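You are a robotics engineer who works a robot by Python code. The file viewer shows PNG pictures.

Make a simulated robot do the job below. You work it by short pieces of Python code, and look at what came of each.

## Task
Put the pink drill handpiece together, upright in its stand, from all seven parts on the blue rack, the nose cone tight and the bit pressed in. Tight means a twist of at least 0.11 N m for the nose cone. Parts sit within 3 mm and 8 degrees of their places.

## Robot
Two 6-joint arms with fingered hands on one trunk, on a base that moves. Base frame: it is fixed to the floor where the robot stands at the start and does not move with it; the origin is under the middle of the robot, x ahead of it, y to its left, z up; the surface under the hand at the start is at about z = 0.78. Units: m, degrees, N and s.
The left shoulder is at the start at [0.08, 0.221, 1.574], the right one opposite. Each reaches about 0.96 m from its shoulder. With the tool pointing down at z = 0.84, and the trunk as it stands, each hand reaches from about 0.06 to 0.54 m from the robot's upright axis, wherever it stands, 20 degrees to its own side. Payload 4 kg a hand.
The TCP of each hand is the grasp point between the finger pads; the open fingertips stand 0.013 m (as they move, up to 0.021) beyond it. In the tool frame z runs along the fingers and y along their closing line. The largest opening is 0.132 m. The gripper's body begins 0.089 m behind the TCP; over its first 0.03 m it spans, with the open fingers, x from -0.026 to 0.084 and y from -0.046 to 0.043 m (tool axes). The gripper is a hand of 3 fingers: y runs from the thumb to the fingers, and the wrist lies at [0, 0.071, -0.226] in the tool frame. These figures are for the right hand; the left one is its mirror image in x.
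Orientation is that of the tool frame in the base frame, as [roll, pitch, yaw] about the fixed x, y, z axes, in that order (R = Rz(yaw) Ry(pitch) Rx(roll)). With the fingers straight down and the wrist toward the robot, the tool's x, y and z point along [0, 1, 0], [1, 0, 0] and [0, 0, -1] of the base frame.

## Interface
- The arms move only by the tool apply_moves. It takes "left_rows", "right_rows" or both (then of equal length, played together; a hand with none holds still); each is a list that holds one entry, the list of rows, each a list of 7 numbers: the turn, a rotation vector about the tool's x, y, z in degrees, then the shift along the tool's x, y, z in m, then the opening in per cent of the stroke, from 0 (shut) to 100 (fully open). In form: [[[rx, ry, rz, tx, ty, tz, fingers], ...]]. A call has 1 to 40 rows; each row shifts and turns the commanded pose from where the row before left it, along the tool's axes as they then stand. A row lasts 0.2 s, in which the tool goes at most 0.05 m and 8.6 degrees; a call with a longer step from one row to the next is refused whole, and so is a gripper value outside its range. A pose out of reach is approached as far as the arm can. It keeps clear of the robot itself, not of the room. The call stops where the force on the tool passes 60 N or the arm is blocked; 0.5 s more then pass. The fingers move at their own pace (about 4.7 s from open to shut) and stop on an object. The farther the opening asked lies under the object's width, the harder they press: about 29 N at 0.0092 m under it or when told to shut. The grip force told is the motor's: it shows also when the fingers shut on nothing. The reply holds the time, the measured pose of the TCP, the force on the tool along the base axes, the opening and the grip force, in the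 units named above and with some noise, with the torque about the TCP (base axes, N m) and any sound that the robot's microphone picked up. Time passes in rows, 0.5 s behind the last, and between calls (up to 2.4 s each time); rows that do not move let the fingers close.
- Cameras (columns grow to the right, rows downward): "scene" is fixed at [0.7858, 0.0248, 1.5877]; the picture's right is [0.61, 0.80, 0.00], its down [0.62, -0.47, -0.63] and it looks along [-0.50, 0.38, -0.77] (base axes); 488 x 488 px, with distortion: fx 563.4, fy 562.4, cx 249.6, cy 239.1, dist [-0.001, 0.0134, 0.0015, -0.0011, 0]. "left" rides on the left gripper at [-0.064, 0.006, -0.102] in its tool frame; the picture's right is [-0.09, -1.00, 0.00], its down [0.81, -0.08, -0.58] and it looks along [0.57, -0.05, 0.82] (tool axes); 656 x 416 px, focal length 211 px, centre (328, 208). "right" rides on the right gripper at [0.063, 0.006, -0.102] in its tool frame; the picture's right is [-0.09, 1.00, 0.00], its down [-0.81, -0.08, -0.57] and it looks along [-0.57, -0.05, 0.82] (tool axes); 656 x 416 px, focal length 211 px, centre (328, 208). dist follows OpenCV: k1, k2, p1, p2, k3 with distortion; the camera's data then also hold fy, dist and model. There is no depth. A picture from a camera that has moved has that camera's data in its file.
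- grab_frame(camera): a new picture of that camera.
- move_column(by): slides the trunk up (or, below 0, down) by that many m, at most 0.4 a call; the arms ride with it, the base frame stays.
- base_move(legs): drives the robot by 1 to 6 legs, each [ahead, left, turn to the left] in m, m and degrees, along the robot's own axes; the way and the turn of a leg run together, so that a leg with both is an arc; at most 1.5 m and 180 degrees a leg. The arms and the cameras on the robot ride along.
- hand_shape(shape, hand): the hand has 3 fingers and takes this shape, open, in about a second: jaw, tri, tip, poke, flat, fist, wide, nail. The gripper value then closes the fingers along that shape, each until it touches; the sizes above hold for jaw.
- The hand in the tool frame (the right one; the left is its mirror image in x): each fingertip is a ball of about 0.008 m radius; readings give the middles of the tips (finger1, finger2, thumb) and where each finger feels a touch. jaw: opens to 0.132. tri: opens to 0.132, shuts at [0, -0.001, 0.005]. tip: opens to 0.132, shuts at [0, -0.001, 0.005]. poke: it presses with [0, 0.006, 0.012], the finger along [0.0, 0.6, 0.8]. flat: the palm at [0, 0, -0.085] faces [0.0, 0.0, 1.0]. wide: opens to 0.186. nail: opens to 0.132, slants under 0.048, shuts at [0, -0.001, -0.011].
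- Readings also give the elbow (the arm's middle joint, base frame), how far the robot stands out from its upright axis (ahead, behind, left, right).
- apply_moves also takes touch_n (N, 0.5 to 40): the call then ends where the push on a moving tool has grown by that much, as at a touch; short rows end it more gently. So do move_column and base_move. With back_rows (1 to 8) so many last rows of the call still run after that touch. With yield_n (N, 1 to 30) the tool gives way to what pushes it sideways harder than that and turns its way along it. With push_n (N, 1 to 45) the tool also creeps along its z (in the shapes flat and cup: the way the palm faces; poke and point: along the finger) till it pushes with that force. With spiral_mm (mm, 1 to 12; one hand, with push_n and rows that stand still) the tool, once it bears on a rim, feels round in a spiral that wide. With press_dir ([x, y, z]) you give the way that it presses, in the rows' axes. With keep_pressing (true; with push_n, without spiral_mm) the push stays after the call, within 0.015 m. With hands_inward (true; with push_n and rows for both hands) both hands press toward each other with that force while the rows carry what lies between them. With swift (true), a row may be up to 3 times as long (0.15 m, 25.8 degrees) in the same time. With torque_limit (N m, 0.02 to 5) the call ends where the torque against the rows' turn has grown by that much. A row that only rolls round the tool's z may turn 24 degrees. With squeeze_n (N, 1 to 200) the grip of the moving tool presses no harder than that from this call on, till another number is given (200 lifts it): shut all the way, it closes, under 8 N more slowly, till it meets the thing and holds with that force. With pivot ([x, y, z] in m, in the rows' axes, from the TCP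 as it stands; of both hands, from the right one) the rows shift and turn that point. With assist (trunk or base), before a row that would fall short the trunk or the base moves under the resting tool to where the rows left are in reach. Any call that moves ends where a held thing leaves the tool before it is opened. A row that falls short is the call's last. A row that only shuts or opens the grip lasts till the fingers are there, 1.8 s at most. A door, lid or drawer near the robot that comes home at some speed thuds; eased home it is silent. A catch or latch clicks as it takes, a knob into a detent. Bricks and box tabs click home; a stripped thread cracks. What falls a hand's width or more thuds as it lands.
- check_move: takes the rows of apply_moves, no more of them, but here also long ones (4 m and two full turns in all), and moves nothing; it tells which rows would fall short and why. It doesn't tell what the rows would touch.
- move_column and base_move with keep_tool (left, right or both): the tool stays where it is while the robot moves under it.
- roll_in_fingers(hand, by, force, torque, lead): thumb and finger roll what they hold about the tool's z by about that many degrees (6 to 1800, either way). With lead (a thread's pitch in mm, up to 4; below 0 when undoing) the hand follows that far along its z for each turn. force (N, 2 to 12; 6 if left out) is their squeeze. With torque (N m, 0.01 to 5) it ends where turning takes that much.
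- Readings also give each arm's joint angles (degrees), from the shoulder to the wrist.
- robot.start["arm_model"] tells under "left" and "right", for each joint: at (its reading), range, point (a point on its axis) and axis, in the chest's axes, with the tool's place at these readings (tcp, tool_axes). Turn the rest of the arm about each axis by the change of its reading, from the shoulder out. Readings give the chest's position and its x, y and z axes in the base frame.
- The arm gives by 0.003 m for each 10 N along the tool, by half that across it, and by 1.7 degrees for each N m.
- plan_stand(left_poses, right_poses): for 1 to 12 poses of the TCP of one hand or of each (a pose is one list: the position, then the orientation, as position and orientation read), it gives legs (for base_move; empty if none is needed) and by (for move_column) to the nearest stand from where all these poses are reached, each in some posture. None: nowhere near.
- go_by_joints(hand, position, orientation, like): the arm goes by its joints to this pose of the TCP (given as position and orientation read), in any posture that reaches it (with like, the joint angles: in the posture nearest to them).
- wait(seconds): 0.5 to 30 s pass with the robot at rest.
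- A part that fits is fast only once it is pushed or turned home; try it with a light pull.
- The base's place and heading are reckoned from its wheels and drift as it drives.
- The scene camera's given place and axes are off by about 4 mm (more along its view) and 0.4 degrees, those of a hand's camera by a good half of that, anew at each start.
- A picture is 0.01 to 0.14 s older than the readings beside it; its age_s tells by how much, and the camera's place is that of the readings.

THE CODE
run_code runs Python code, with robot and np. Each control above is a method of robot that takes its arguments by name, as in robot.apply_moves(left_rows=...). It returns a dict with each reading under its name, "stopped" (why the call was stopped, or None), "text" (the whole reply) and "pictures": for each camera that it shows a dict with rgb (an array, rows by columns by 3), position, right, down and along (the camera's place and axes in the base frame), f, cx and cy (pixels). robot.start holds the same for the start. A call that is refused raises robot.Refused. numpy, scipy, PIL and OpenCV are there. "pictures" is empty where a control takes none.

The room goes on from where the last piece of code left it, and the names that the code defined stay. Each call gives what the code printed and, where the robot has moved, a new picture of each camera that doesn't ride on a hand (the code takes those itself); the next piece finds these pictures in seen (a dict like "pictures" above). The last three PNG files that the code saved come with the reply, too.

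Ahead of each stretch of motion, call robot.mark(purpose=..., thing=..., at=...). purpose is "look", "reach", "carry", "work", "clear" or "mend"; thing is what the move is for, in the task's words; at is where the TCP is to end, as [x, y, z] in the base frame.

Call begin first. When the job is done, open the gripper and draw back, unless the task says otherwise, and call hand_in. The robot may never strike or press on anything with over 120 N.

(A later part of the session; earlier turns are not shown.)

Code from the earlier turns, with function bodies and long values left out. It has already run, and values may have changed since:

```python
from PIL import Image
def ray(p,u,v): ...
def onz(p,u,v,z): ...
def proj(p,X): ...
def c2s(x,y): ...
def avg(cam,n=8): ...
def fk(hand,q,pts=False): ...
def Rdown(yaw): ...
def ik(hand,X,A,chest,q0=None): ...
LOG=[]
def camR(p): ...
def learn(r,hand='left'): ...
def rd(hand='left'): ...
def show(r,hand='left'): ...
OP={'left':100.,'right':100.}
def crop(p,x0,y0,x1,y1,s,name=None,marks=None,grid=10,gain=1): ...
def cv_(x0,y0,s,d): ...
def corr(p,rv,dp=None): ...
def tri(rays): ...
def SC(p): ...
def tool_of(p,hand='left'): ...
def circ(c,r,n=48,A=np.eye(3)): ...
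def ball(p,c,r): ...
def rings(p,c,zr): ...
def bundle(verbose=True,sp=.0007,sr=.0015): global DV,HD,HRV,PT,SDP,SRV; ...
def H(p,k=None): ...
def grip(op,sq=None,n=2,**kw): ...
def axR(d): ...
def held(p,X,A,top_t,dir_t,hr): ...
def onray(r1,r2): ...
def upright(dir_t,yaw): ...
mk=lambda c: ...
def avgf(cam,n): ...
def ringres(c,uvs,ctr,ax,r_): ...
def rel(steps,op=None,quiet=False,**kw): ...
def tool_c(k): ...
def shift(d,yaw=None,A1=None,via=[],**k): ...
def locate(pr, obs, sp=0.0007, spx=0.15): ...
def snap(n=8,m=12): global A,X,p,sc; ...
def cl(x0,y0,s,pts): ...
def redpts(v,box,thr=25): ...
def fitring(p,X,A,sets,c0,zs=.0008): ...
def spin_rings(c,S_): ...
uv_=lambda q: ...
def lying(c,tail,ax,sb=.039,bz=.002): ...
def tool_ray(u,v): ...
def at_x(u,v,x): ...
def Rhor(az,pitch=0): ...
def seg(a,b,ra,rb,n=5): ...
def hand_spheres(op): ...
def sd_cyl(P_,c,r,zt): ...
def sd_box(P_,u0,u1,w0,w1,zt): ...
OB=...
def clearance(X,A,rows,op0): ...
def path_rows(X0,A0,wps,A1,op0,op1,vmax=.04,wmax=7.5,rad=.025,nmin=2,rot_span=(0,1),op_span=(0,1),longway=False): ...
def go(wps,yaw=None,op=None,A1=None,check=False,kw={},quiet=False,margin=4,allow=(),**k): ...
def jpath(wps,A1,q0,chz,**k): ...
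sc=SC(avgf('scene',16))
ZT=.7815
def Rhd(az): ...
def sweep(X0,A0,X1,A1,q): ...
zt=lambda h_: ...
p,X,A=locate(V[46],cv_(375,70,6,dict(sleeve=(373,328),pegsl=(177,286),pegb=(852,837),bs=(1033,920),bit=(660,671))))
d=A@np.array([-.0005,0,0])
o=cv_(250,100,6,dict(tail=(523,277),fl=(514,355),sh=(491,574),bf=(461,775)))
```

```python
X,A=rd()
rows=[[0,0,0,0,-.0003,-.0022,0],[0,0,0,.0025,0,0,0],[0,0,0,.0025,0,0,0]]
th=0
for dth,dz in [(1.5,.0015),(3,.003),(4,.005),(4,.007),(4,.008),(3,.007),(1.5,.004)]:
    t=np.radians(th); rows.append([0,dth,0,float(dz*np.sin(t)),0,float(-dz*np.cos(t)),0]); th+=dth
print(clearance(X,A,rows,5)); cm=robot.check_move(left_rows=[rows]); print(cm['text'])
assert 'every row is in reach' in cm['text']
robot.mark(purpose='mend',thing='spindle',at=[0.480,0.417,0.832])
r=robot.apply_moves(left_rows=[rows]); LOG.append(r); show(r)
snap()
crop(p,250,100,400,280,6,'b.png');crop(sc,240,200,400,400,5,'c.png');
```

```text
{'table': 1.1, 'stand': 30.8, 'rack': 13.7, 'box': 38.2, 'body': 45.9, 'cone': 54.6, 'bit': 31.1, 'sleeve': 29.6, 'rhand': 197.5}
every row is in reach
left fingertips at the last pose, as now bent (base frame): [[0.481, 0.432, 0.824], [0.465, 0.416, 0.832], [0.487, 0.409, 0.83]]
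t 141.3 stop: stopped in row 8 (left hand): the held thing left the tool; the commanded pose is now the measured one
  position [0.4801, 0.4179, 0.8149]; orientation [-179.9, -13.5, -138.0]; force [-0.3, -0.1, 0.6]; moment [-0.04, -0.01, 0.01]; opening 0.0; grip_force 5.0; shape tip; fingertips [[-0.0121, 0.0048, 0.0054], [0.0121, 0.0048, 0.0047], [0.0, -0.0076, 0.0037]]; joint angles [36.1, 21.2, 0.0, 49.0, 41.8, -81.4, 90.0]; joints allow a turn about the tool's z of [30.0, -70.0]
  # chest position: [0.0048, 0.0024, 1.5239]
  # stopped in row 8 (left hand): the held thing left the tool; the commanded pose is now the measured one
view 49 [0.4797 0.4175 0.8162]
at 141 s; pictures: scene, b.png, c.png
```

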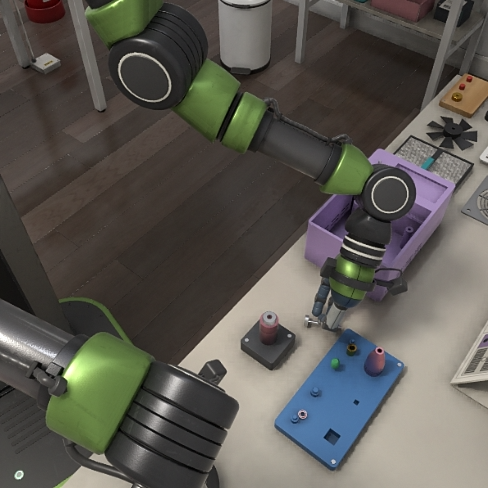

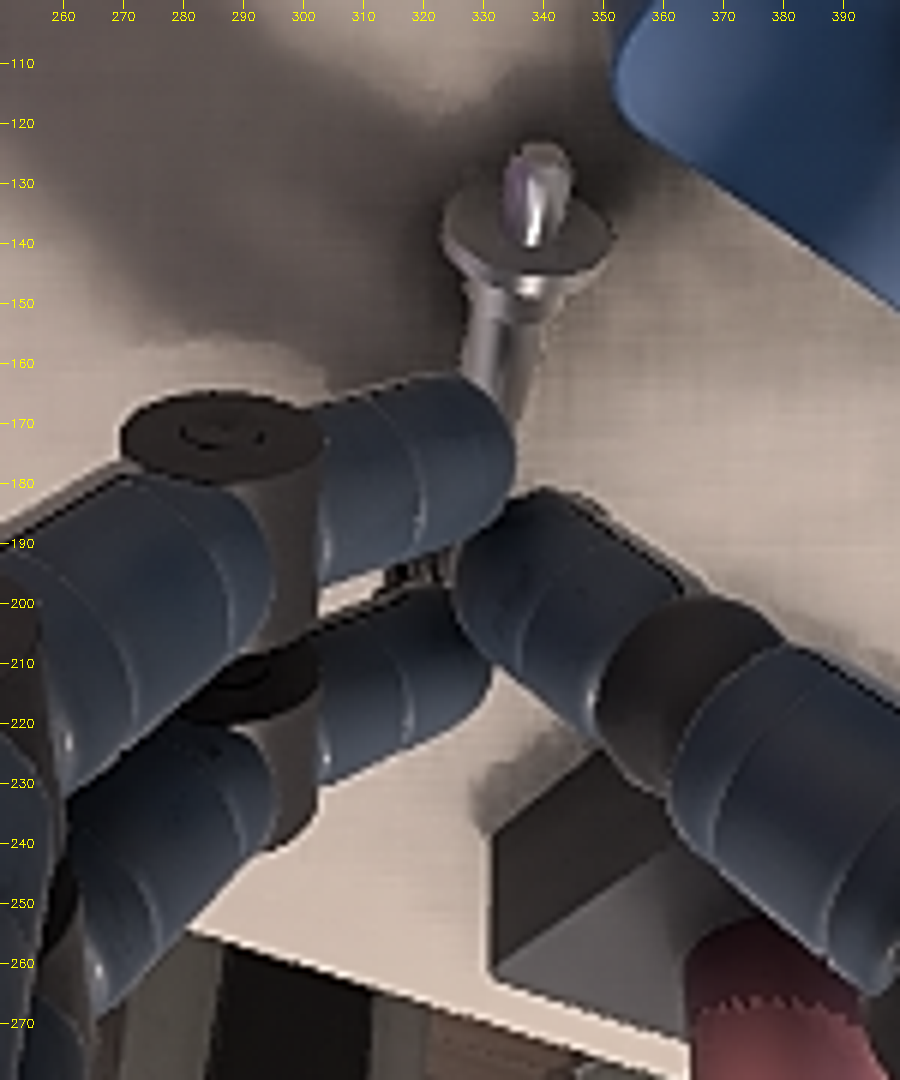

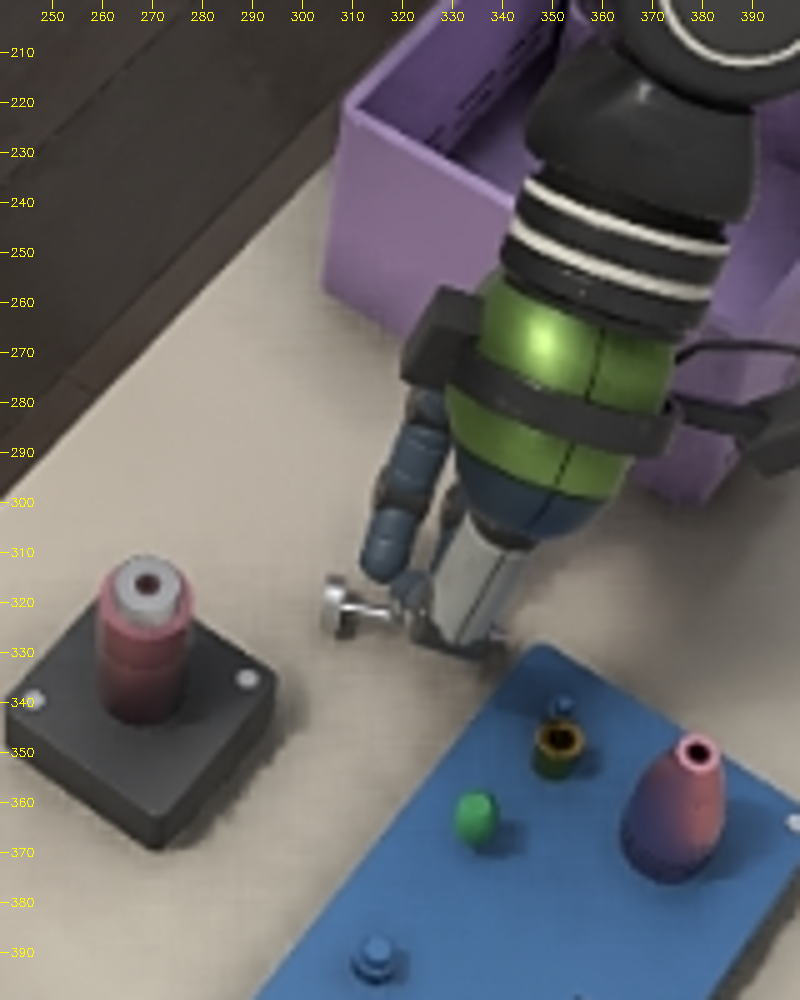

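```python
for i,r in enumerate(LOG):
    t=r.get('left_touch'); f=r.get('left_fingertips')
    s=f"{i} t={r['clock']} {r.get('left_shape')} pos={r['left_position']} ori={r['left_orientation']} op={r['left_opening']} gf={r['left_grip_force']} F={r['left_force']} stop={(r['stopped'] or '')[:70]}"
    print(s)
    if t:
        for a,b in zip(f,t):
            if b is not None:
                d=(np.array(b)-a)*1000; print('      tip',np.array(a)*1000,'d',np.round(d,1),round(np.linalg.norm(d),1))
            else: print('      tip',np.array(a)*1000,None)
```

```text
.9] d [-3.3 -2.8  0.1] 4.3
      tip [  1.2 -16.5   4.3] d [0.5 5.9 0.3] 5.9
8 t=21.8 jaw pos=[0.4515, 0.3268, 0.8562] ori=[-179.5, -2.9, -27.8] op=0.0195 gf=15.4 F=[4.1, 0.6, -2.3] stop=stopped in row 9 (left hand): the force on the tool changed by as much
      tip [-12.2  16.1   4.5] d [ 4.3 -4.2 -0.6] 6.0
      tip [11.8 18.8  4.9] d [-2.4 -4.8 -0.2] 5.4
      tip [  0.7 -17.9   3.7] d [-0.2  6.4  0.1] 6.4
9 t=23.0 jaw pos=[0.4531, 0.3273, 0.8571] ori=[-179.4, -3.0, -27.8] op=0.0214 gf=15.1 F=[2.3, 1.3, 4.5] stop=
      tip [-12.4  15.4   4.6] d [ 4.2 -4.4 -0.7] 6.1
      tip [12.3 19.1  3.3] d [-3.1 -4.8  0.9] 5.8
      tip [  0.7 -17.9   3.7] d [ 0.2  6.1 -0.5] 6.1
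10 t=24.2 jaw pos=[0.4522, 0.3261, 0.8579] ori=[-179.5, -3.0, -27.7] op=0.0214 gf=15.0 F=[4.6, 2.9, -5.2] stop=
      tip [-12.4  15.4   4.6] d [ 4.8 -5.4  0.4] 7.2
      tip [12.3 19.1  3.3] d [-3.3 -5.   0.8] 6.0
      tip [  0.7 -17.9   3.7] d [0.4 6.8 0.3] 6.8
11 t=25.8 jaw pos=[0.4521, 0.3261, 0.8581] ori=[-179.5, -3.0, -27.7] op=0.0416 gf=0.0 F=[0.2, 0.4, 0.8] stop=
12 t=27.1 jaw pos=[0.4623, 0.3253, 0.8964] ori=[-179.6, 0.1, -29.9] op=0.0525 gf=0.0 F=[0.0, 0.3, 1.2] stop=
13 t=32.1 tip pos=[0.6135, 0.3649, 0.8635] ori=[180.0, 0.3, -30.0] op=0.0186 gf=0.1 F=[-0.9, 0.5, 0.0] stop=
14 t=33.3 tip pos=[0.6183, 0.3615, 0.8429] ori=[180.0, 0.3, -30.0] op=0.011 gf=0.0 F=[-0.3, -0.2, -0.3] stop=
15 t=36.0 tip pos=[0.6189, 0.361, 0.8515] ori=[180.0, 0.2, -30.0] op=0.0 gf=5.5 F=[-0.9, 0.1, -1.3] stop=
      tip [-12.5   6.5   4.8] d [ 3.7 -4.5  1.1] 5.9
      tip [11.2  3.4  4. ] None
      tip [-0.4 -7.7  2.6] d [-2.9  5.2  1.8] 6.2
16 t=39.1 tip pos=[0.459, 0.3193, 0.9381] ori=[-179.9, 0.2, -30.0] op=0.0 gf=3.0 F=[0.5, -0.3, -1.0] stop=
      tip [-11.7   5.7   5.8] d [ 3.8 -4.9  0.1] 6.2
      tip [11.9  3.5  3.8] None
      tip [ 0.2 -8.8  4.2] d [-5.6  5.6  0.4] 7.9
17 t=40.3 tip pos=[0.4597, 0.3192, 0.9247] ori=[179.5, 1.9, -30.0] op=0.0 gf=3.0 F=[-0.7, 0.3, -0.5] stop=
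      tip [-11.7   5.7   5.8] d [ 3.6 -5.   0.4] 6.2
      tip [11.9  3.5  3.8] None
      tip [ 0.2 -8.8  4.2] d [-5.7  3.8  1.2] 7.0
18 t=42.3 tip pos=[0.4603, 0.3199, 0.9154] ori=[179.6, 1.9, -30.0] op=0.0 gf=3.8 F=[-0.2, 0.2, 0.6] stop=stopped in row 7 (left hand): the force on the tool changed by as much
      tip [-11.9   5.1   4.7] d [ 2.3 -4.5  0.6] 5.1
      tip [11.9  3.5  3.8] None
      tip [ 0.2 -8.8  4.2] d [-5.1  4.6  0.7] 6.9
19 t=43.9 tip pos=[0.4585, 0.3186, 0.9097] ori=[179.6, 1.8, -30.0] op=0.0 gf=5.7 F=[0.0, 0.8, -0.1] stop=
20 t=46.0 tip pos=[0.4727, 0.2997, 0.9101] ori=[-179.9, 0.0, -30.0] op=0.0 gf=2.8 F=[0.5, -0.5, -0.1] stop=
21 t=50.8 nail pos=[0.5511, 0.3347, 0.8315] ori=[179.8, 0.0, -52.2] op=0.0268 gf=0.1 F=[0.2, -0.2, -0.3] stop=
22 t=53.7 nail pos=[0.5528, 0.3367, 0.7956] ori=[179.9, 0.0, -52.2] op=0.0236 gf=0.1 F=[-0.7, -0.1, 0.6] stop=stopped in row 12 (left hand): the force on the tool changed by as muc
      tip [-12.5  18.8 -11.1] None
      tip [ 11.7  19.8 -11.4] None
      tip [ -0.7 -21.9 -11.5] d [0.5 3.3 9.2] 9.8
23 t=55.9 nail pos=[0.5528, 0.3365, 0.7958] ori=[179.9, 0.0, -52.2] op=0.0079 gf=4.9 F=[-0.7, -0.3, 2.6] stop=
      tip [-11.7  12.8 -11.5] d [ 4.4 -5.9  7.7] 10.7
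      tip [ 12.7  11.7 -10.1] d [-5.8 -4.6  5.8] 9.4
      tip [  0.6 -12.4 -12.9] d [-0.5  5.3  4.8] 7.2
24 t=57.3 nail pos=[0.5522, 0.3368, 0.8173] ori=[179.8, 0.0, -52.2] op=0.0065 gf=4.9 F=[-0.4, -0.5, -0.2] stop=
      tip [-12.   11.3 -11.4] d [ 5.1 -6.   8.6] 11.7
      tip [ 12.   11.5 -10.7] d [-4.6 -6.4  6.2] 10.0
      tip [  0.6 -12.4 -12.9] d [-0.7  2.8  9.6] 10.0
25 t=60.4 nail pos=[0.4539, 0.3225, 0.9315] ori=[-179.6, 0.1, -40.0] op=0.0056 gf=4.7 F=[0.4, -0.3, -0.5] stop=
      tip [-12.1  11.1 -10.2] d [ 3.6 -5.1  6.9] 9.3
      tip [11.9 10.9 -9.9] d [-4.4 -5.1  6.7] 9.5
      tip [  0.  -11.6 -12.4] d [-0.6  3.3  9. ] 9.6
26 t=62.9 nail pos=[0.454, 0.3239, 0.8981] ori=[-179.6, 0.2, -40.0] op=0.0056 gf=5.6 F=[-0.1, 0.4, -0.8] stop=
      tip [-12.1  11.1 -10.2] d [ 5.7 -4.9  6.3] 9.8
      tip [11.9 10.9 -9.9] d [-5.3 -4.8  7. ] 10.0
      tip [  0.  -11.6 -12.4] d [-0.8  3.4  9.1] 9.7
27 t=66.0 nail pos=[0.456, 0.3254, 0.8708] ori=[-179.6, 0.2, -40.0] op=0.0065 gf=4.6 F=[-0.9, -0.5, -0.5] stop=stopped in row 13 (left hand): the force on the tool changed by as muc
      tip [-12.7  12.2 -10.9] d [ 6.3 -5.2  7.9] 11.4
      tip [11.5 12.2 -9.4] d [-4.5 -5.1  6.5] 9.4
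      tip [ -0.2  -9.9 -12.7] d [-0.6  2.3  9. ] 9.3
28 t=67.4 nail pos=[0.4561, 0.3254, 0.8709] ori=[-179.6, 0.1, -40.0] op=0.0284 gf=0.1 F=[0.7, -0.4, 0.0] stop=
29 t=69.1 nail pos=[0.4602, 0.328, 0.9433] ori=[179.8, 0.3, -35.9] op=0.0292 gf=0.1 F=[0.1, -0.3, -0.2] stop=
30 t=74.5 tip pos=[0.5507, 0.4152, 0.8384] ori=[179.8, -0.3, -33.1] op=0.0166 gf=0.1 F=[0.3, -0.2, 0.0] stop=
31 t=83.2 tip pos=[0.5089, 0.3505, 0.8249] ori=[179.6, 0.2, -162.8] op=0.0641 gf=0.1 F=[0.2, 1.1, -0.6] stop=
32 t=86.2 tip pos=[0.5112, 0.3522, 0.7936] ori=[179.6, 0.2, -162.8] op=0.0655 gf=0.1 F=[-0.1, -0.3, 1.0] stop=stopped in row 13 (left hand): the force on the tool changed by as muc
      tip [-11.8  40.6   4.9] None
      tip [11.9 40.8  5.3] d [0.6 0.8 8.4] 8.5
      tip [  0.4 -42.6   3.4] d [ 0.7 -3.5 10. ] 10.6
33 t=87.9 tip pos=[0.5112, 0.3523, 0.794] ori=[179.6, 0.2, -162.8] op=0.049 gf=0.1 F=[0.4, 0.0, 2.2] stop=stopped in row 3 (left hand): the held thing left the tool; the comman
      tip [-11.6  31.8   5.3] None
      tip [11.7 31.9  5.1] d [0.6 0.1 9.4] 9.4
      tip [ -0.1 -34.8   3.6] d [ 1.5 -2.9 10.4] 10.9
34 t=99.0 tip pos=[0.5047, 0.3793, 0.7961] ori=[179.6, 0.2, -162.8] op=0.0332 gf=0.1 F=[-0.4, -0.1, 0.1] stop=
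35 t=102.3 tip pos=[0.4766, 0.4205, 0.7954] ori=[179.6, 0.2, -162.8] op=0.0332 gf=0.2 F=[0.0, -0.8, 1.0] stop=
36 t=104.8 tip pos=[0.4809, 0.4072, 0.8173] ori=[-180.0, 0.1, -135.1] op=0.0232 gf=0.0 F=[-1.2, -0.1, 0.2] stop=
37 t=107.8 tip pos=[0.483, 0.4086, 0.7953] ori=[-180.0, 0.1, -135.1] op=0.0236 gf=0.1 F=[-0.1, 1.1, 1.6] stop=stopped in row 12 (left hand): the force on the tool changed by as muc
      tip [-11.6  19.5   4.4] None
      tip [12.7 19.4  5.1] None
      tip [  0.1 -19.8   4.8] d [ 0.7 -1.9  9.7] 9.9
38 t=109.8 tip pos=[0.4827, 0.4083, 0.7955] ori=[-180.0, 0.1, -135.1] op=0.0085 gf=4.1 F=[0.3, 0.8, 1.1] stop=
      tip [-12.6  11.8   4.4] d [ 3.3 -5.8  0.8] 6.7
      tip [12.2 11.2  5.2] d [-1.4 -7.1 -0.1] 7.2
      tip [  0.7 -13.1   4.8] d [-0.5  7.   0.2] 7.0
39 t=111.0 tip pos=[0.4817, 0.409, 0.8127] ori=[-180.0, 0.1, -135.1] op=0.0013 gf=0.1 F=[-0.5, 0.3, -0.1] stop=stopped in row 4 (left hand): the held thing left the tool; the comman
40 t=111.9 tip pos=[0.479, 0.4132, 0.8141] ori=[-180.0, 0.1, -135.1] op=0.0207 gf=0.1 F=[-0.2, -0.1, -0.6] stop=
41 t=123.1 tip pos=[0.458, 0.3963, 0.8157] ori=[179.9, 0.0, 131.6] op=0.0323 gf=0.0 F=[-0.6, -0.1, 0.5] stop=
42 t=129.7 tip pos=[0.4641, 0.4021, 0.7952] ori=[180.0, 0.0, 132.2] op=0.0064 gf=0.1 F=[-0.5, -0.3, 0.5] stop=stopped in row 2 (left hand): the held thing left the tool; the comman
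43 t=130.6 tip pos=[0.4646, 0.4012, 0.7986] ori=[180.0, 0.0, 132.2] op=0.0154 gf=0.0 F=[-0.4, -0.6, -0.1] stop=
44 t=135.3 tip pos=[0.4838, 0.4216, 0.8193] ori=[-179.8, -0.2, -138.0] op=0.0187 gf=0.1 F=[-0.6, 0.5, 0.2] stop=
45 t=138.1 tip pos=[0.4849, 0.4209, 0.7949] ori=[-179.8, -0.1, -138.1] op=0.0186 gf=0.1 F=[-0.4, -0.4, 1.2] stop=stopped in row 11 (left hand): the force on the tool changed by as muc
      tip [-12.5  15.8   4.6] d [0.3 0.6 9.5] 9.5
      tip [12.2 16.3  5.2] None
      tip [  0.4 -18.3   4.2] None
46 t=139.4 tip pos=[0.4849, 0.4209, 0.7946] ori=[-179.8, -0.1, -138.1] op=0.0062 gf=5.4 F=[-0.5, -0.4, 0.1] stop=
      tip [-12.   10.1   5.1] d [-1.  -6.7  0.5] 6.8
      tip [12.1  9.2  4.3] d [ 0.  -6.7  2.9] 7.3
      tip [ -0.2 -10.4   3.2] d [0.1 6.8 3.3] 7.6
47 t=141.3 tip pos=[0.4801, 0.4179, 0.8149] ori=[-179.9, -13.5, -138.0] op=0.0 gf=5.0 F=[-0.3, -0.1, 0.6] stop=stopped in row 8 (left hand): the held thing left the tool; the comman
at 141 s; pictures: none, as the robot has not moved
```

```python
X,A=rd(); tgt=np.array([0.480,0.418,0.850])
S_=hand_spheres(100);Pw=tgt+S_[:,:3]@Rdown(222).T
cl_={k:round((f(Pw)-S_[:,3]).min()*1000,1) for k,f in OB.items()};print(cl_)
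assert min(cl_.values())>8
robot.mark(purpose='mend',thing='spindle',at=list(tgt))
OP['left']=0
r=go([tgt],yaw=222,op=25,vmax=.015)
if r['stopped']: r=go([tgt],yaw=222,op=25,vmax=.015)
X,A=rd(); assert X[2]>.846
r=robot.hand_shape(shape='nail',hand='left'); SHAPE='nail'; OP['left']=100; show(r)
snap()
Image.fromarray(p['rgb'].astype(np.uint8)).save('a.png')
crop(p,270,90,390,210,8,'b.png');crop(sc,280,290,380,370,10,'c.png');
```

```text
{'table': np.float64(55.7), 'stand': np.float64(56.7), 'rack': np.float64(40.7), 'box': np.float64(21.3), 'body': np.float64(59.4), 'cone': np.float64(63.4), 'bit': np.float64(22.8), 'sleeve': np.float64(49.3), 'rhand': np.float64(176.8)}
4 rows; clearance {'table': 21.2, 'stand': 39.0, 'rack': 26.5, 'sleeve': 36.8}
t 142.7 stop: None
  position [0.481, 0.4179, 0.8507]; orientation [-179.9, 0.1, -138.0]; force [0.1, 0.3, -0.2]; moment [0.02, 0.01, 0.02]; opening 0.0307; grip_force 0.0; shape tip; fingertips [[-0.0118, 0.0243, 0.0046], [0.0122, 0.0233, 0.0048], [-0.0001, -0.0247, 0.0054]]; joint angles [35.3, 8.7, 0.0, 74.0, 40.5, -79.8, 90.2]; joints allow a turn about the tool's z of [280.0, -70.0]
  # chest position: [0.0043, 0.0021, 1.5239]
t 143.6 stop: None
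  position [0.4809, 0.4176, 0.8508]; orientation [-179.9, 0.1, -137.9]; force [-0.5, 1.1, 0.6]; moment [0.02, 0.01, -0.01]; opening 0.1315; grip_force 0.1; shape nail; fingertips [[-0.0116, 0.072, 0.0062], [0.0113, 0.0725, 0.0063], [0.0004, -0.075, 0.0055]]; joint angles [35.3, 8.7, 0.0, 74.0, 40.5, -79.8, 90.2]
  # chest position: [0.0035, 0.0027, 1.5237]
view 50 [0.4815 0.4155 0.8502]
at 144 s; pictures: scene, a.png, b.png, c.png
```

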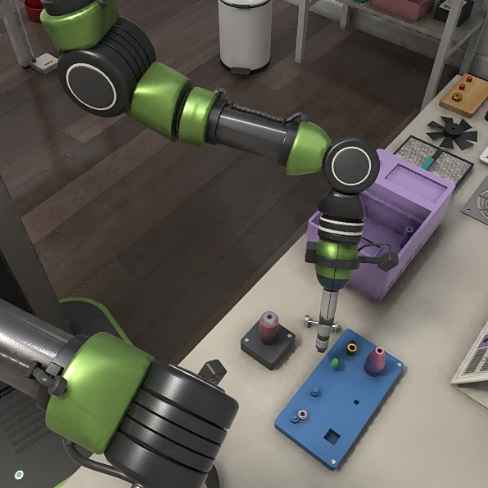

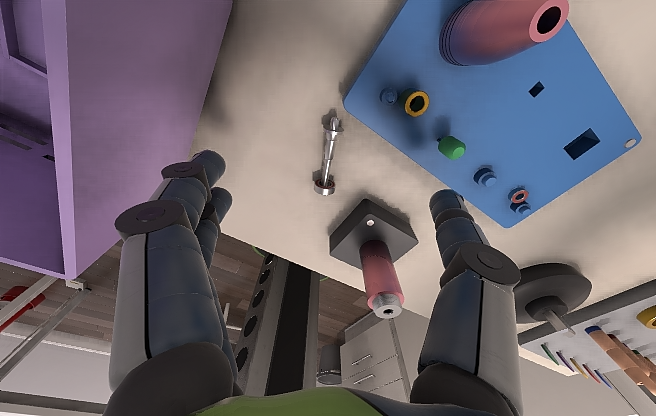

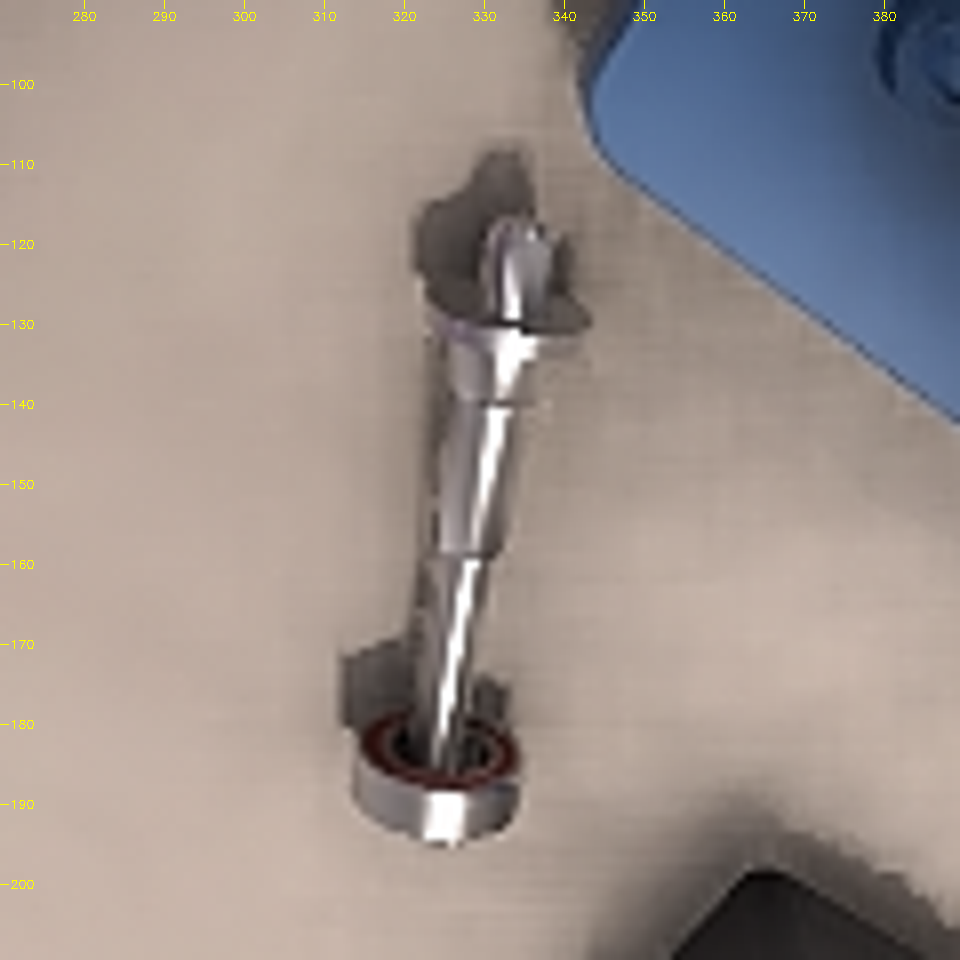

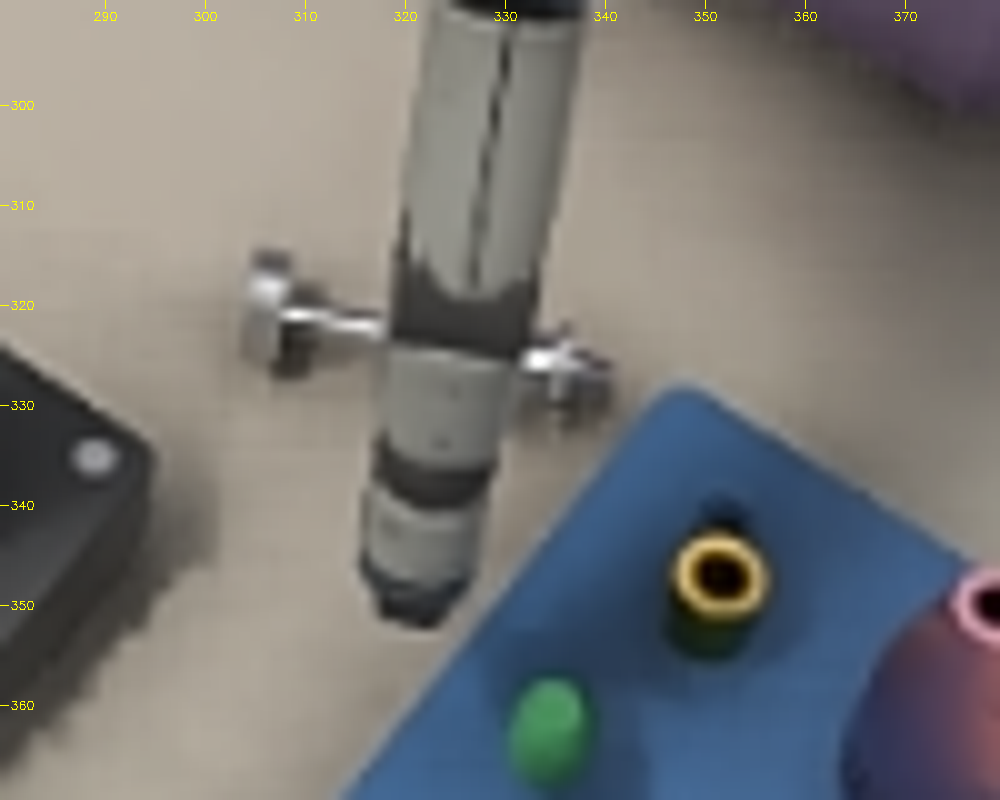

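```python
Xm=np.mean([X,[0.481,0.4179,0.8507],[0.4809,0.4176,0.8508]],axis=0)
o=cv_(270,90,8,dict(tail=(517,228),fl=(508,305),sh=(472,545),bf=(440,748)))
Q={}
for k,z in dict(tail=.008,fl=.008,sh=.0077,bf=.0095).items():
    q=onz(p,*o[k],X[2]-(Xm[2]-.7812)+z); Q[k]=q-X; print(k,q,A.T@(q-X))
crop(p,360,70,540,230,6,'a.png',marks=[proj(p,PT[k]) for k in ('sleeve','pegsl','pegb','bs','bit','sB')])
d=Q['sh'].copy(); d[2]=.780-X[2]
for op in (14,18):
    S_=hand_spheres(op);Pw=X+d+S_[:,:3]@A.T
    print({k:round((f(Pw)-S_[:,3]).min()*1000,1) for k,f in OB.items()})
```

```text
tail [0.5046 0.4352 0.7889] [-0.0303 -0.0008  0.0614]
fl [0.4995 0.4307 0.7889] [-0.0234 -0.0007  0.0614]
sh [0.481  0.4154 0.7886] [0.0005 0.0003 0.0617]
bf [0.4634 0.4012 0.7904] [0.0231 0.0016 0.0599]
{'table': np.float64(1.7), 'stand': np.float64(28.3), 'rack': np.float64(6.4), 'box': np.float64(36.3), 'body': np.float64(39.8), 'cone': np.float64(53.6), 'bit': np.float64(17.0), 'sleeve': np.float64(29.2), 'rhand': np.float64(186.6)}
{'table': np.float64(1.7), 'stand': np.float64(28.7), 'rack': np.float64(5.2), 'box': np.float64(33.9), 'body': np.float64(39.8), 'cone': np.float64(53.6), 'bit': np.float64(15.2), 'sleeve': np.float64(29.3), 'rhand': np.float64(184.4)}
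at 144 s; pictures: a.png
```

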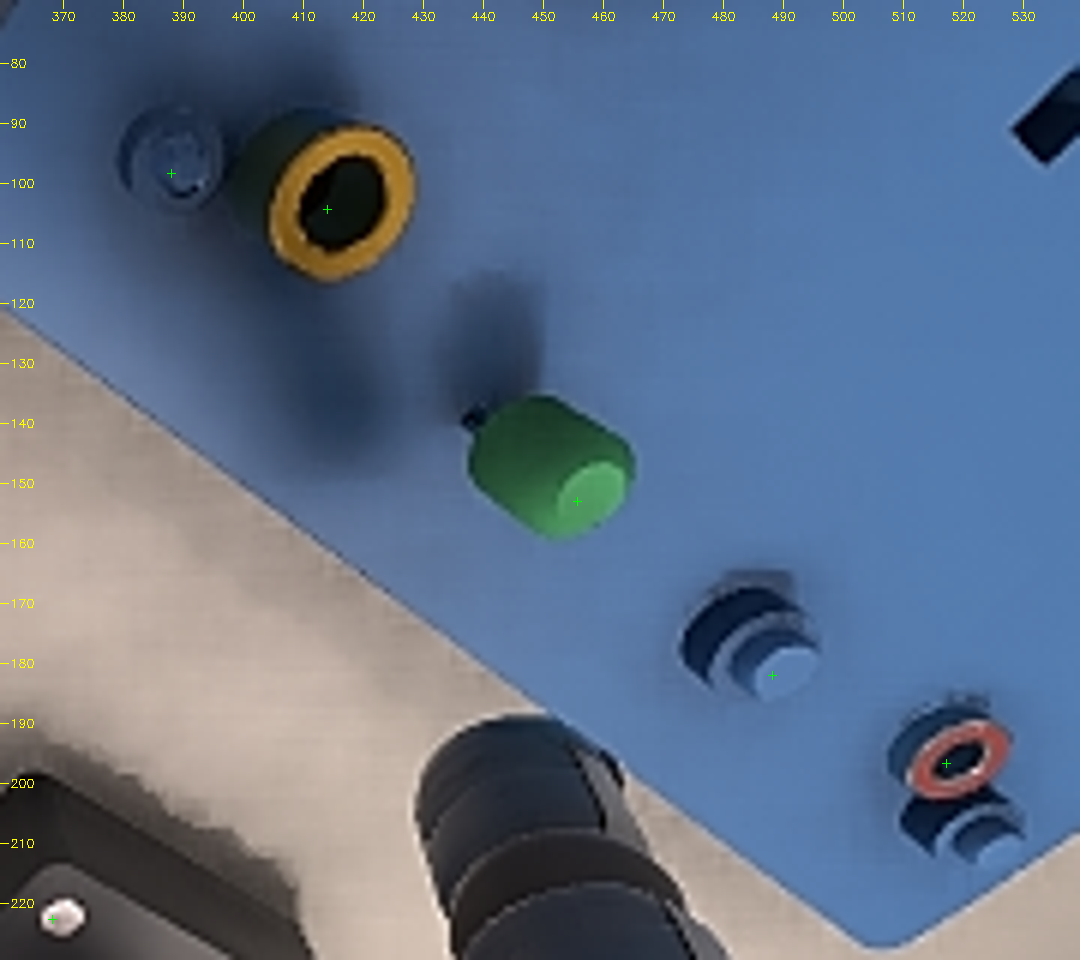

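```python
robot.mark(purpose='mend',thing='spindle',at=[0.4808,0.417,0.780])
d=A@np.array([-.0002,0.0003+.0008,0]); d[2]=-.055
r=shift(d,yaw=220,op=14,vmax=.003,op_span=(0,.02))
snap()
crop(p,250,100,400,280,6,'b.png');
```

```text
21 rows; clearance {'table': 16.9, 'stand': 28.4, 'rack': 14.8, 'box': 17.7, 'bit': 18.3, 'sleeve': 31.5}
t 148.1 stop: None
  position [0.4773, 0.4198, 0.7941]; orientation [180.0, 0.1, -139.9]; force [0.4, -1.1, 0.0]; moment [-0.02, 0.0, -0.01]; opening 0.0195; grip_force 0.1; shape nail; fingertips [[-0.0123, 0.0165, -0.0105], [0.0117, 0.0174, -0.0114], [0.0001, -0.0195, -0.0122]]; joint angles [35.6, 12.4, 0.0, 59.3, 42.1, -73.1, 81.0]; joints allow a turn about the tool's z of [280.0, -70.0]
  # chest position: [0.0036, 0.0027, 1.5237]
view 51 [0.478  0.418  0.7948]
at 148 s; pictures: scene, b.png
```

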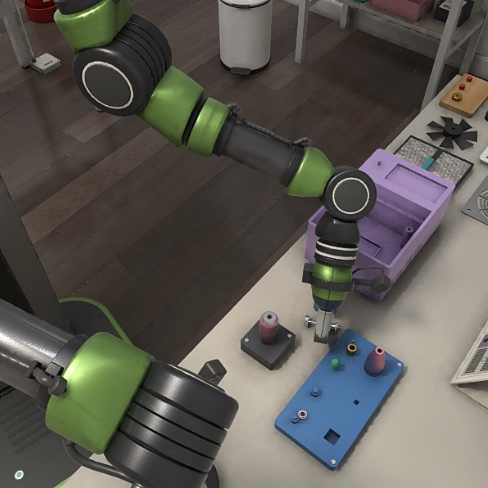

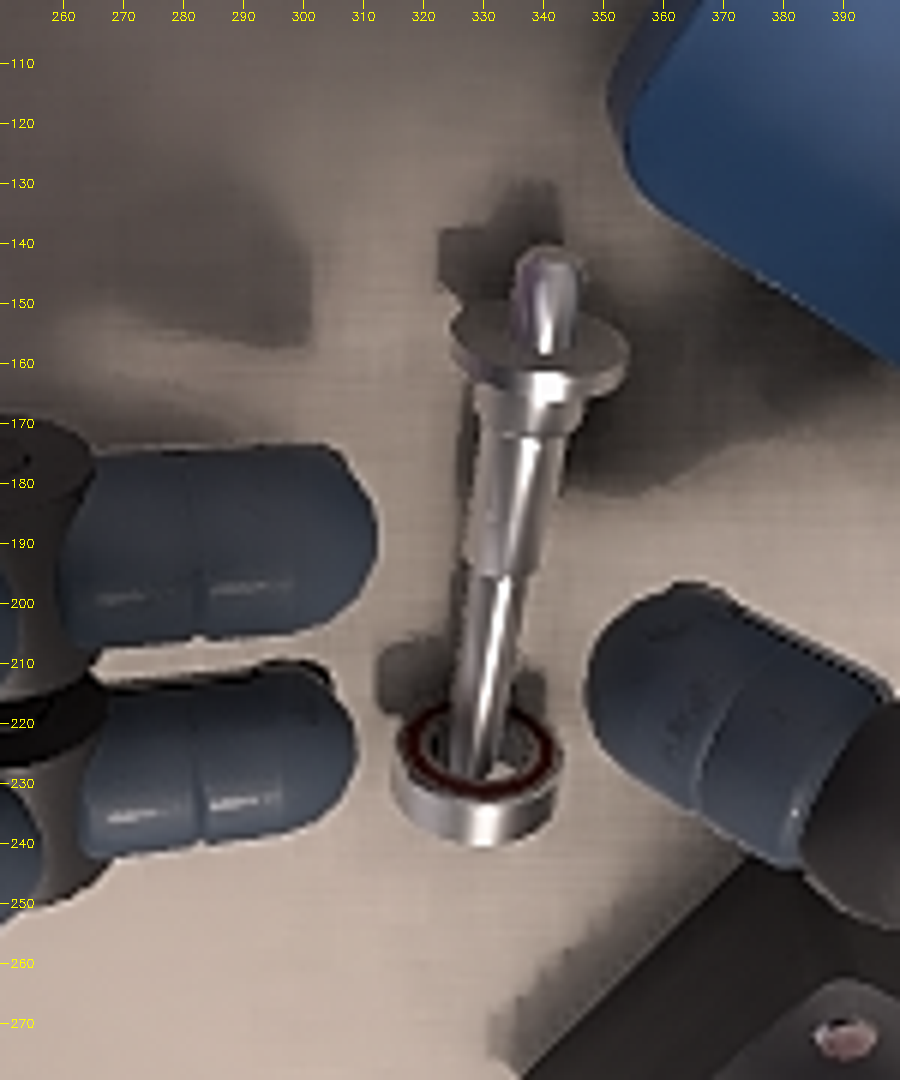

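```python
o=cv_(250,100,6,dict(tail=(549,260),fl=(539,340),sh=(503,555),bf=(478,748)))
for k,z in dict(tail=.008,fl=.008,sh=.0077,bf=.0095).items():
    q=onz(p,*o[k],X[2]-(.7946-.7812)+z); print(k,q,A.T@(q-X))
```

```text
tail [0.5034 0.4355 0.7894] [-0.0307 -0.0029  0.0054]
fl [0.4979 0.4309 0.7894] [-0.0235 -0.0029  0.0054]
sh [0.4802 0.4169 0.7891] [-0.001  -0.0023  0.0057]
bf [0.4621 0.4019 0.7909] [ 0.0225 -0.0021  0.0039]
at 148 s; pictures: none, as the robot has not moved
```

```python
d=A@np.array([-.0017,-.0016,0]); d[2]=0
r=rel([d/2+[0,0,-.003],d/2+[0,0,-.004],[0,0,-.004],[0,0,-.002]]+[[0,0,-.001]]*7,touch_n=2)
snap(4,2)
crop(p,250,110,400,290,6,'a.png');
if r['stopped']:
    r=grip(0,4,3,push_n=3)
    snap()
    crop(p,250,110,400,290,6,'b.png');
```

```text
t 150.6 stop: stopped in row 10 (left hand): the force on the tool changed by as much as was asked; the commanded pose now lies on the row's line, as far along as the tool got
  position [0.4818, 0.4193, 0.7786]; orientation [-179.9, 0.1, -139.9]; force [-1.1, -0.9, 1.5]; moment [-0.02, 0.04, 0.02]; opening 0.0187; grip_force 0.0; shape nail; fingertips [[-0.0123, 0.0165, -0.0105], [0.0117, 0.0174, -0.0114], [0.0003, -0.0181, -0.0123]]; touch [None, None, [0.0013, -0.0156, -0.0005]]; joint angles [35.3, 14.6, 0.0, 53.2, 43.0, -70.0, 78.4]; joints allow a turn about the tool's z of [60.0, -70.0]
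  # chest position: [0.0033, 0.0026, 1.5237]
  # stopped in row 10 (left hand): the force on the tool changed by as much as was asked; the commanded pose now lies on the row's line, as far along as the tool got
view 52 [0.4823 0.4173 0.7783]
t 152.2 stop: None
  position [0.482, 0.4186, 0.7787]; orientation [180.0, 0.1, -139.9]; force [-0.1, -0.3, 2.4]; mean force [-0.09, -0.15, 1.75]; moment [-0.01, 0.01, 0.01]; opening 0.0037; grip_force 3.4; shape nail; fingertips [[-0.0121, 0.0107, -0.0108], [0.0122, 0.0102, -0.0111], [-0.0002, -0.0097, -0.0111]]; touch [[-0.0131, 0.005, -0.0101], [0.0124, 0.0039, -0.009], [0.0009, -0.0043, -0.0085]]; joint angles [35.4, 14.5, 0.0, 53.3, 43.0, -70.0, 78.4]; joints allow a turn about the tool's z of [60.0, -70.0]
  # chest position: [0.0033, 0.0026, 1.5237]
view 53 [0.4822 0.4168 0.7792]
at 152 s; pictures: scene, a.png, b.png
```

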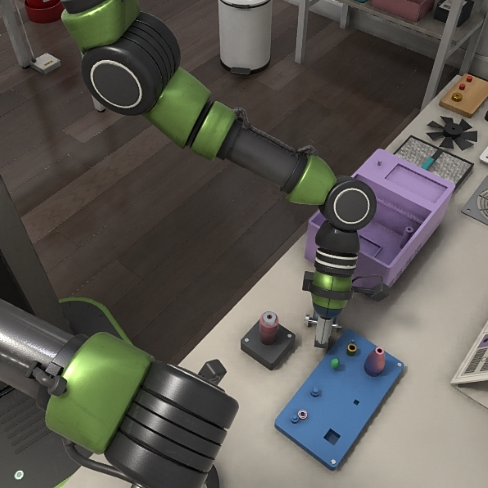

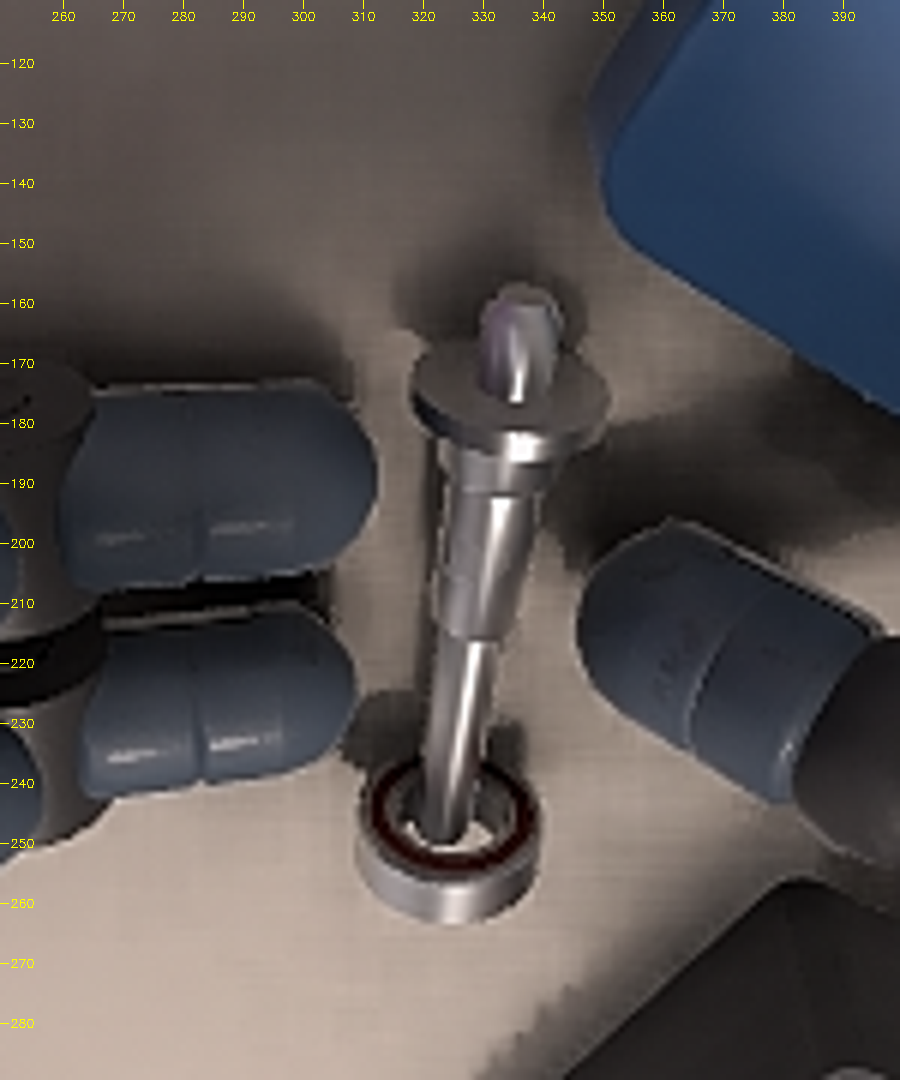

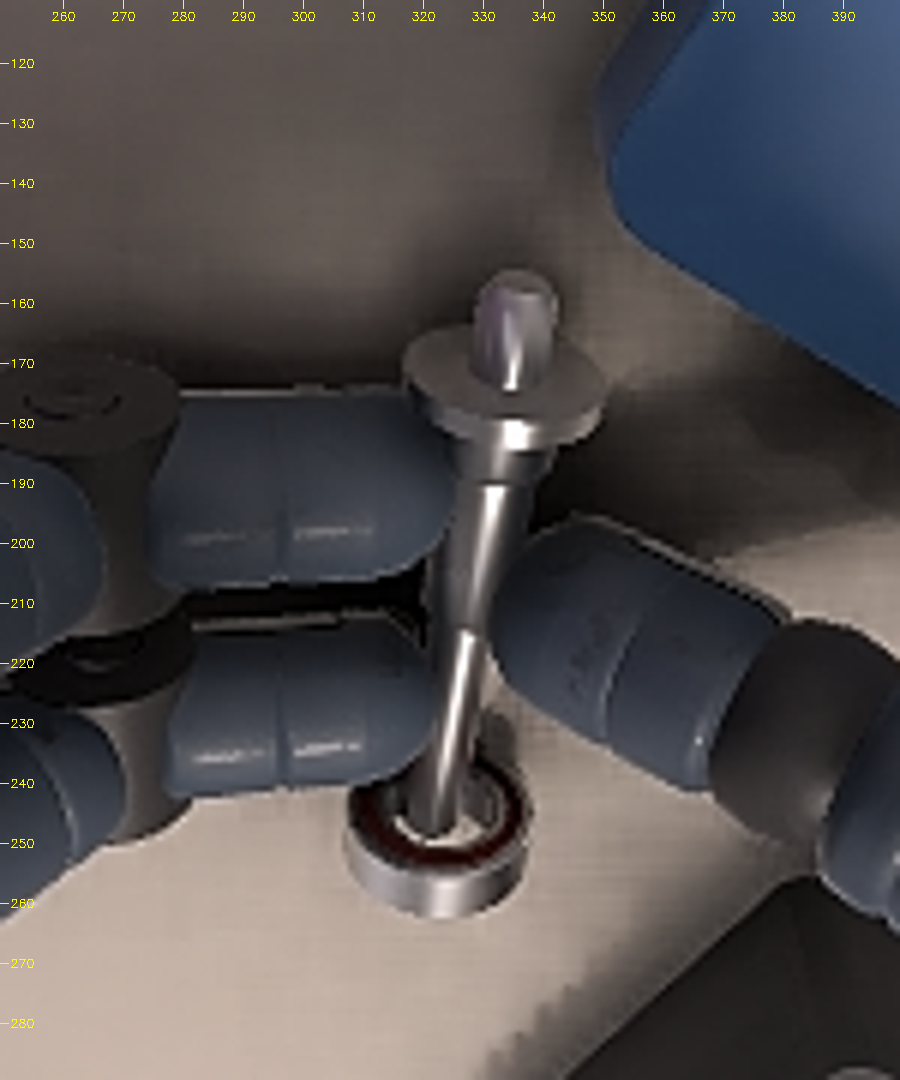

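```python
def normals(r):
    for a,b in zip(r['left_fingertips'],r.get('left_touch') or [None]*3):
        if b is None: print('   ',np.array(a)*1000,None); continue
        d=(np.array(b)-a)*1000; print('   ',np.array(a)*1000,np.round(d,1),'wedge',round(np.degrees(np.arctan2(d[2],abs(d[1]))),0))
r=grip(0,3,6,push_n=9); normals(r)
snap()
crop(p,250,110,400,290,6,'b.png');
```

```text
t 153.6 stop: None
  position [0.4819, 0.4184, 0.7787]; orientation [-179.9, 0.1, -139.9]; force [-1.7, -1.3, 8.6]; mean force [-1.1, -0.98, 7.3]; moment [-0.03, -0.05, -0.03]; opening 0.0039; grip_force 3.1; shape nail; fingertips [[-0.0121, 0.0107, -0.0108], [0.0122, 0.0102, -0.0111], [0.0002, -0.0094, -0.0128]]; touch [[-0.0134, 0.0053, -0.0099], [0.0119, 0.004, -0.0098], [0.0, -0.0045, -0.0066]]; joint angles [35.4, 14.9, 0.0, 52.5, 43.2, -69.8, 78.1]; joints allow a turn about the tool's z of [50.0, -70.0]
  # chest position: [0.0025, 0.0009, 1.5244]
    [-12.1  10.7 -10.8] [-1.3 -5.4  0.9] wedge 9.0
    [ 12.2  10.2 -11.1] [-0.3 -6.2  1.3] wedge 12.0
    [  0.2  -9.4 -12.8] [-0.2  4.9  6.2] wedge 52.0
view 54 [0.4814 0.4182 0.7787]
at 154 s; pictures: scene, b.png
```

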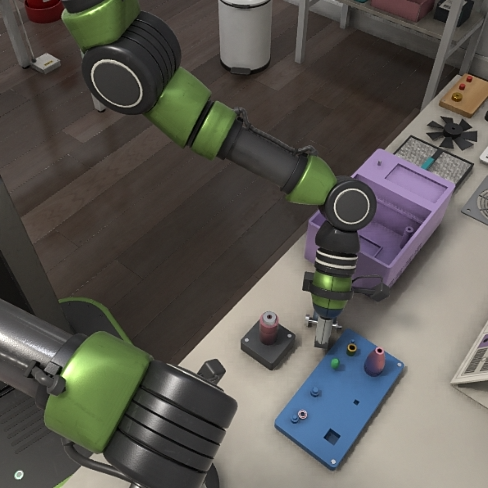

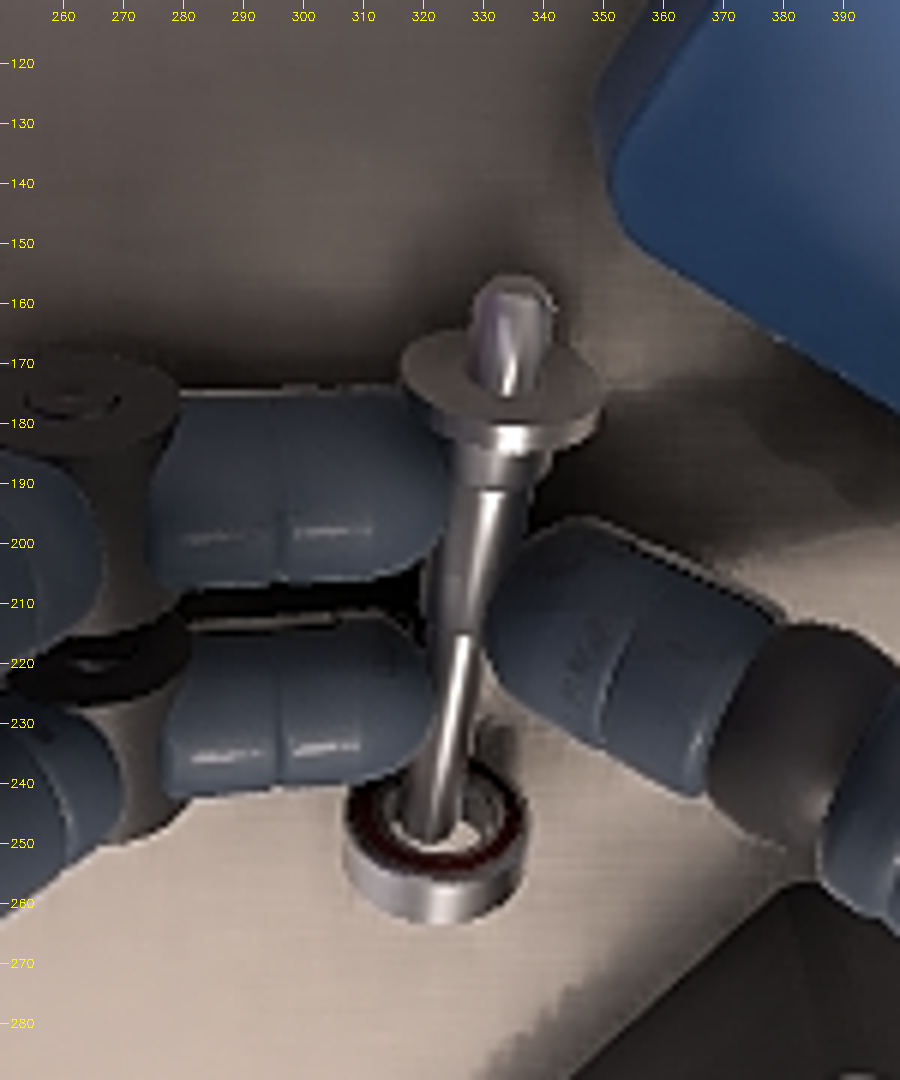

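```python
def on_tx(p,X,A,uv,x):
    o_,d_=p['position'],ray(p,*uv)
    if isinstance(d_,tuple): d_=d_[1]
    o_=A.T@(o_-X); d_=A.T@d_; return o_+d_*(x-o_[0])/d_[0]
o=cv_(250,110,6,dict(dip=(70,398),dipR=(180,400),dipT=(75,352),dipB=(60,452),b1=(352,482),b1T=(352,392),b1B=(345,578),b1R=(452,482),b2=(357,700),th=(570,620),thn=(578,517)))
for k,x in dict(dip=-.0205,dipR=-.0205,dipT=-.0205,dipB=-.0205,b1=-.012,b1R=-.012,b2=.012,th=0,thn=-.005).items(): print(k,on_tx(p,X,A,o[k],x)*1000)
crop(p,170,140,490,340,4,'a.png',gain=1.8);
```

```text
dip [-20.5     32.3839 -18.2731]
dipR [-20.5     24.602  -17.1167]
dipT [-20.5     33.9204 -10.6894]
dipB [-20.5     31.0722 -26.1091]
b1 [-12.      11.7875 -12.6536]
b1R [-12.       3.598  -11.3197]
b2 [ 12.      10.3599 -11.8123]
th [  0.      -7.8943 -12.9825]
thn [-5.     -8.5181 -3.8223]
at 154 s; pictures: a.png
```

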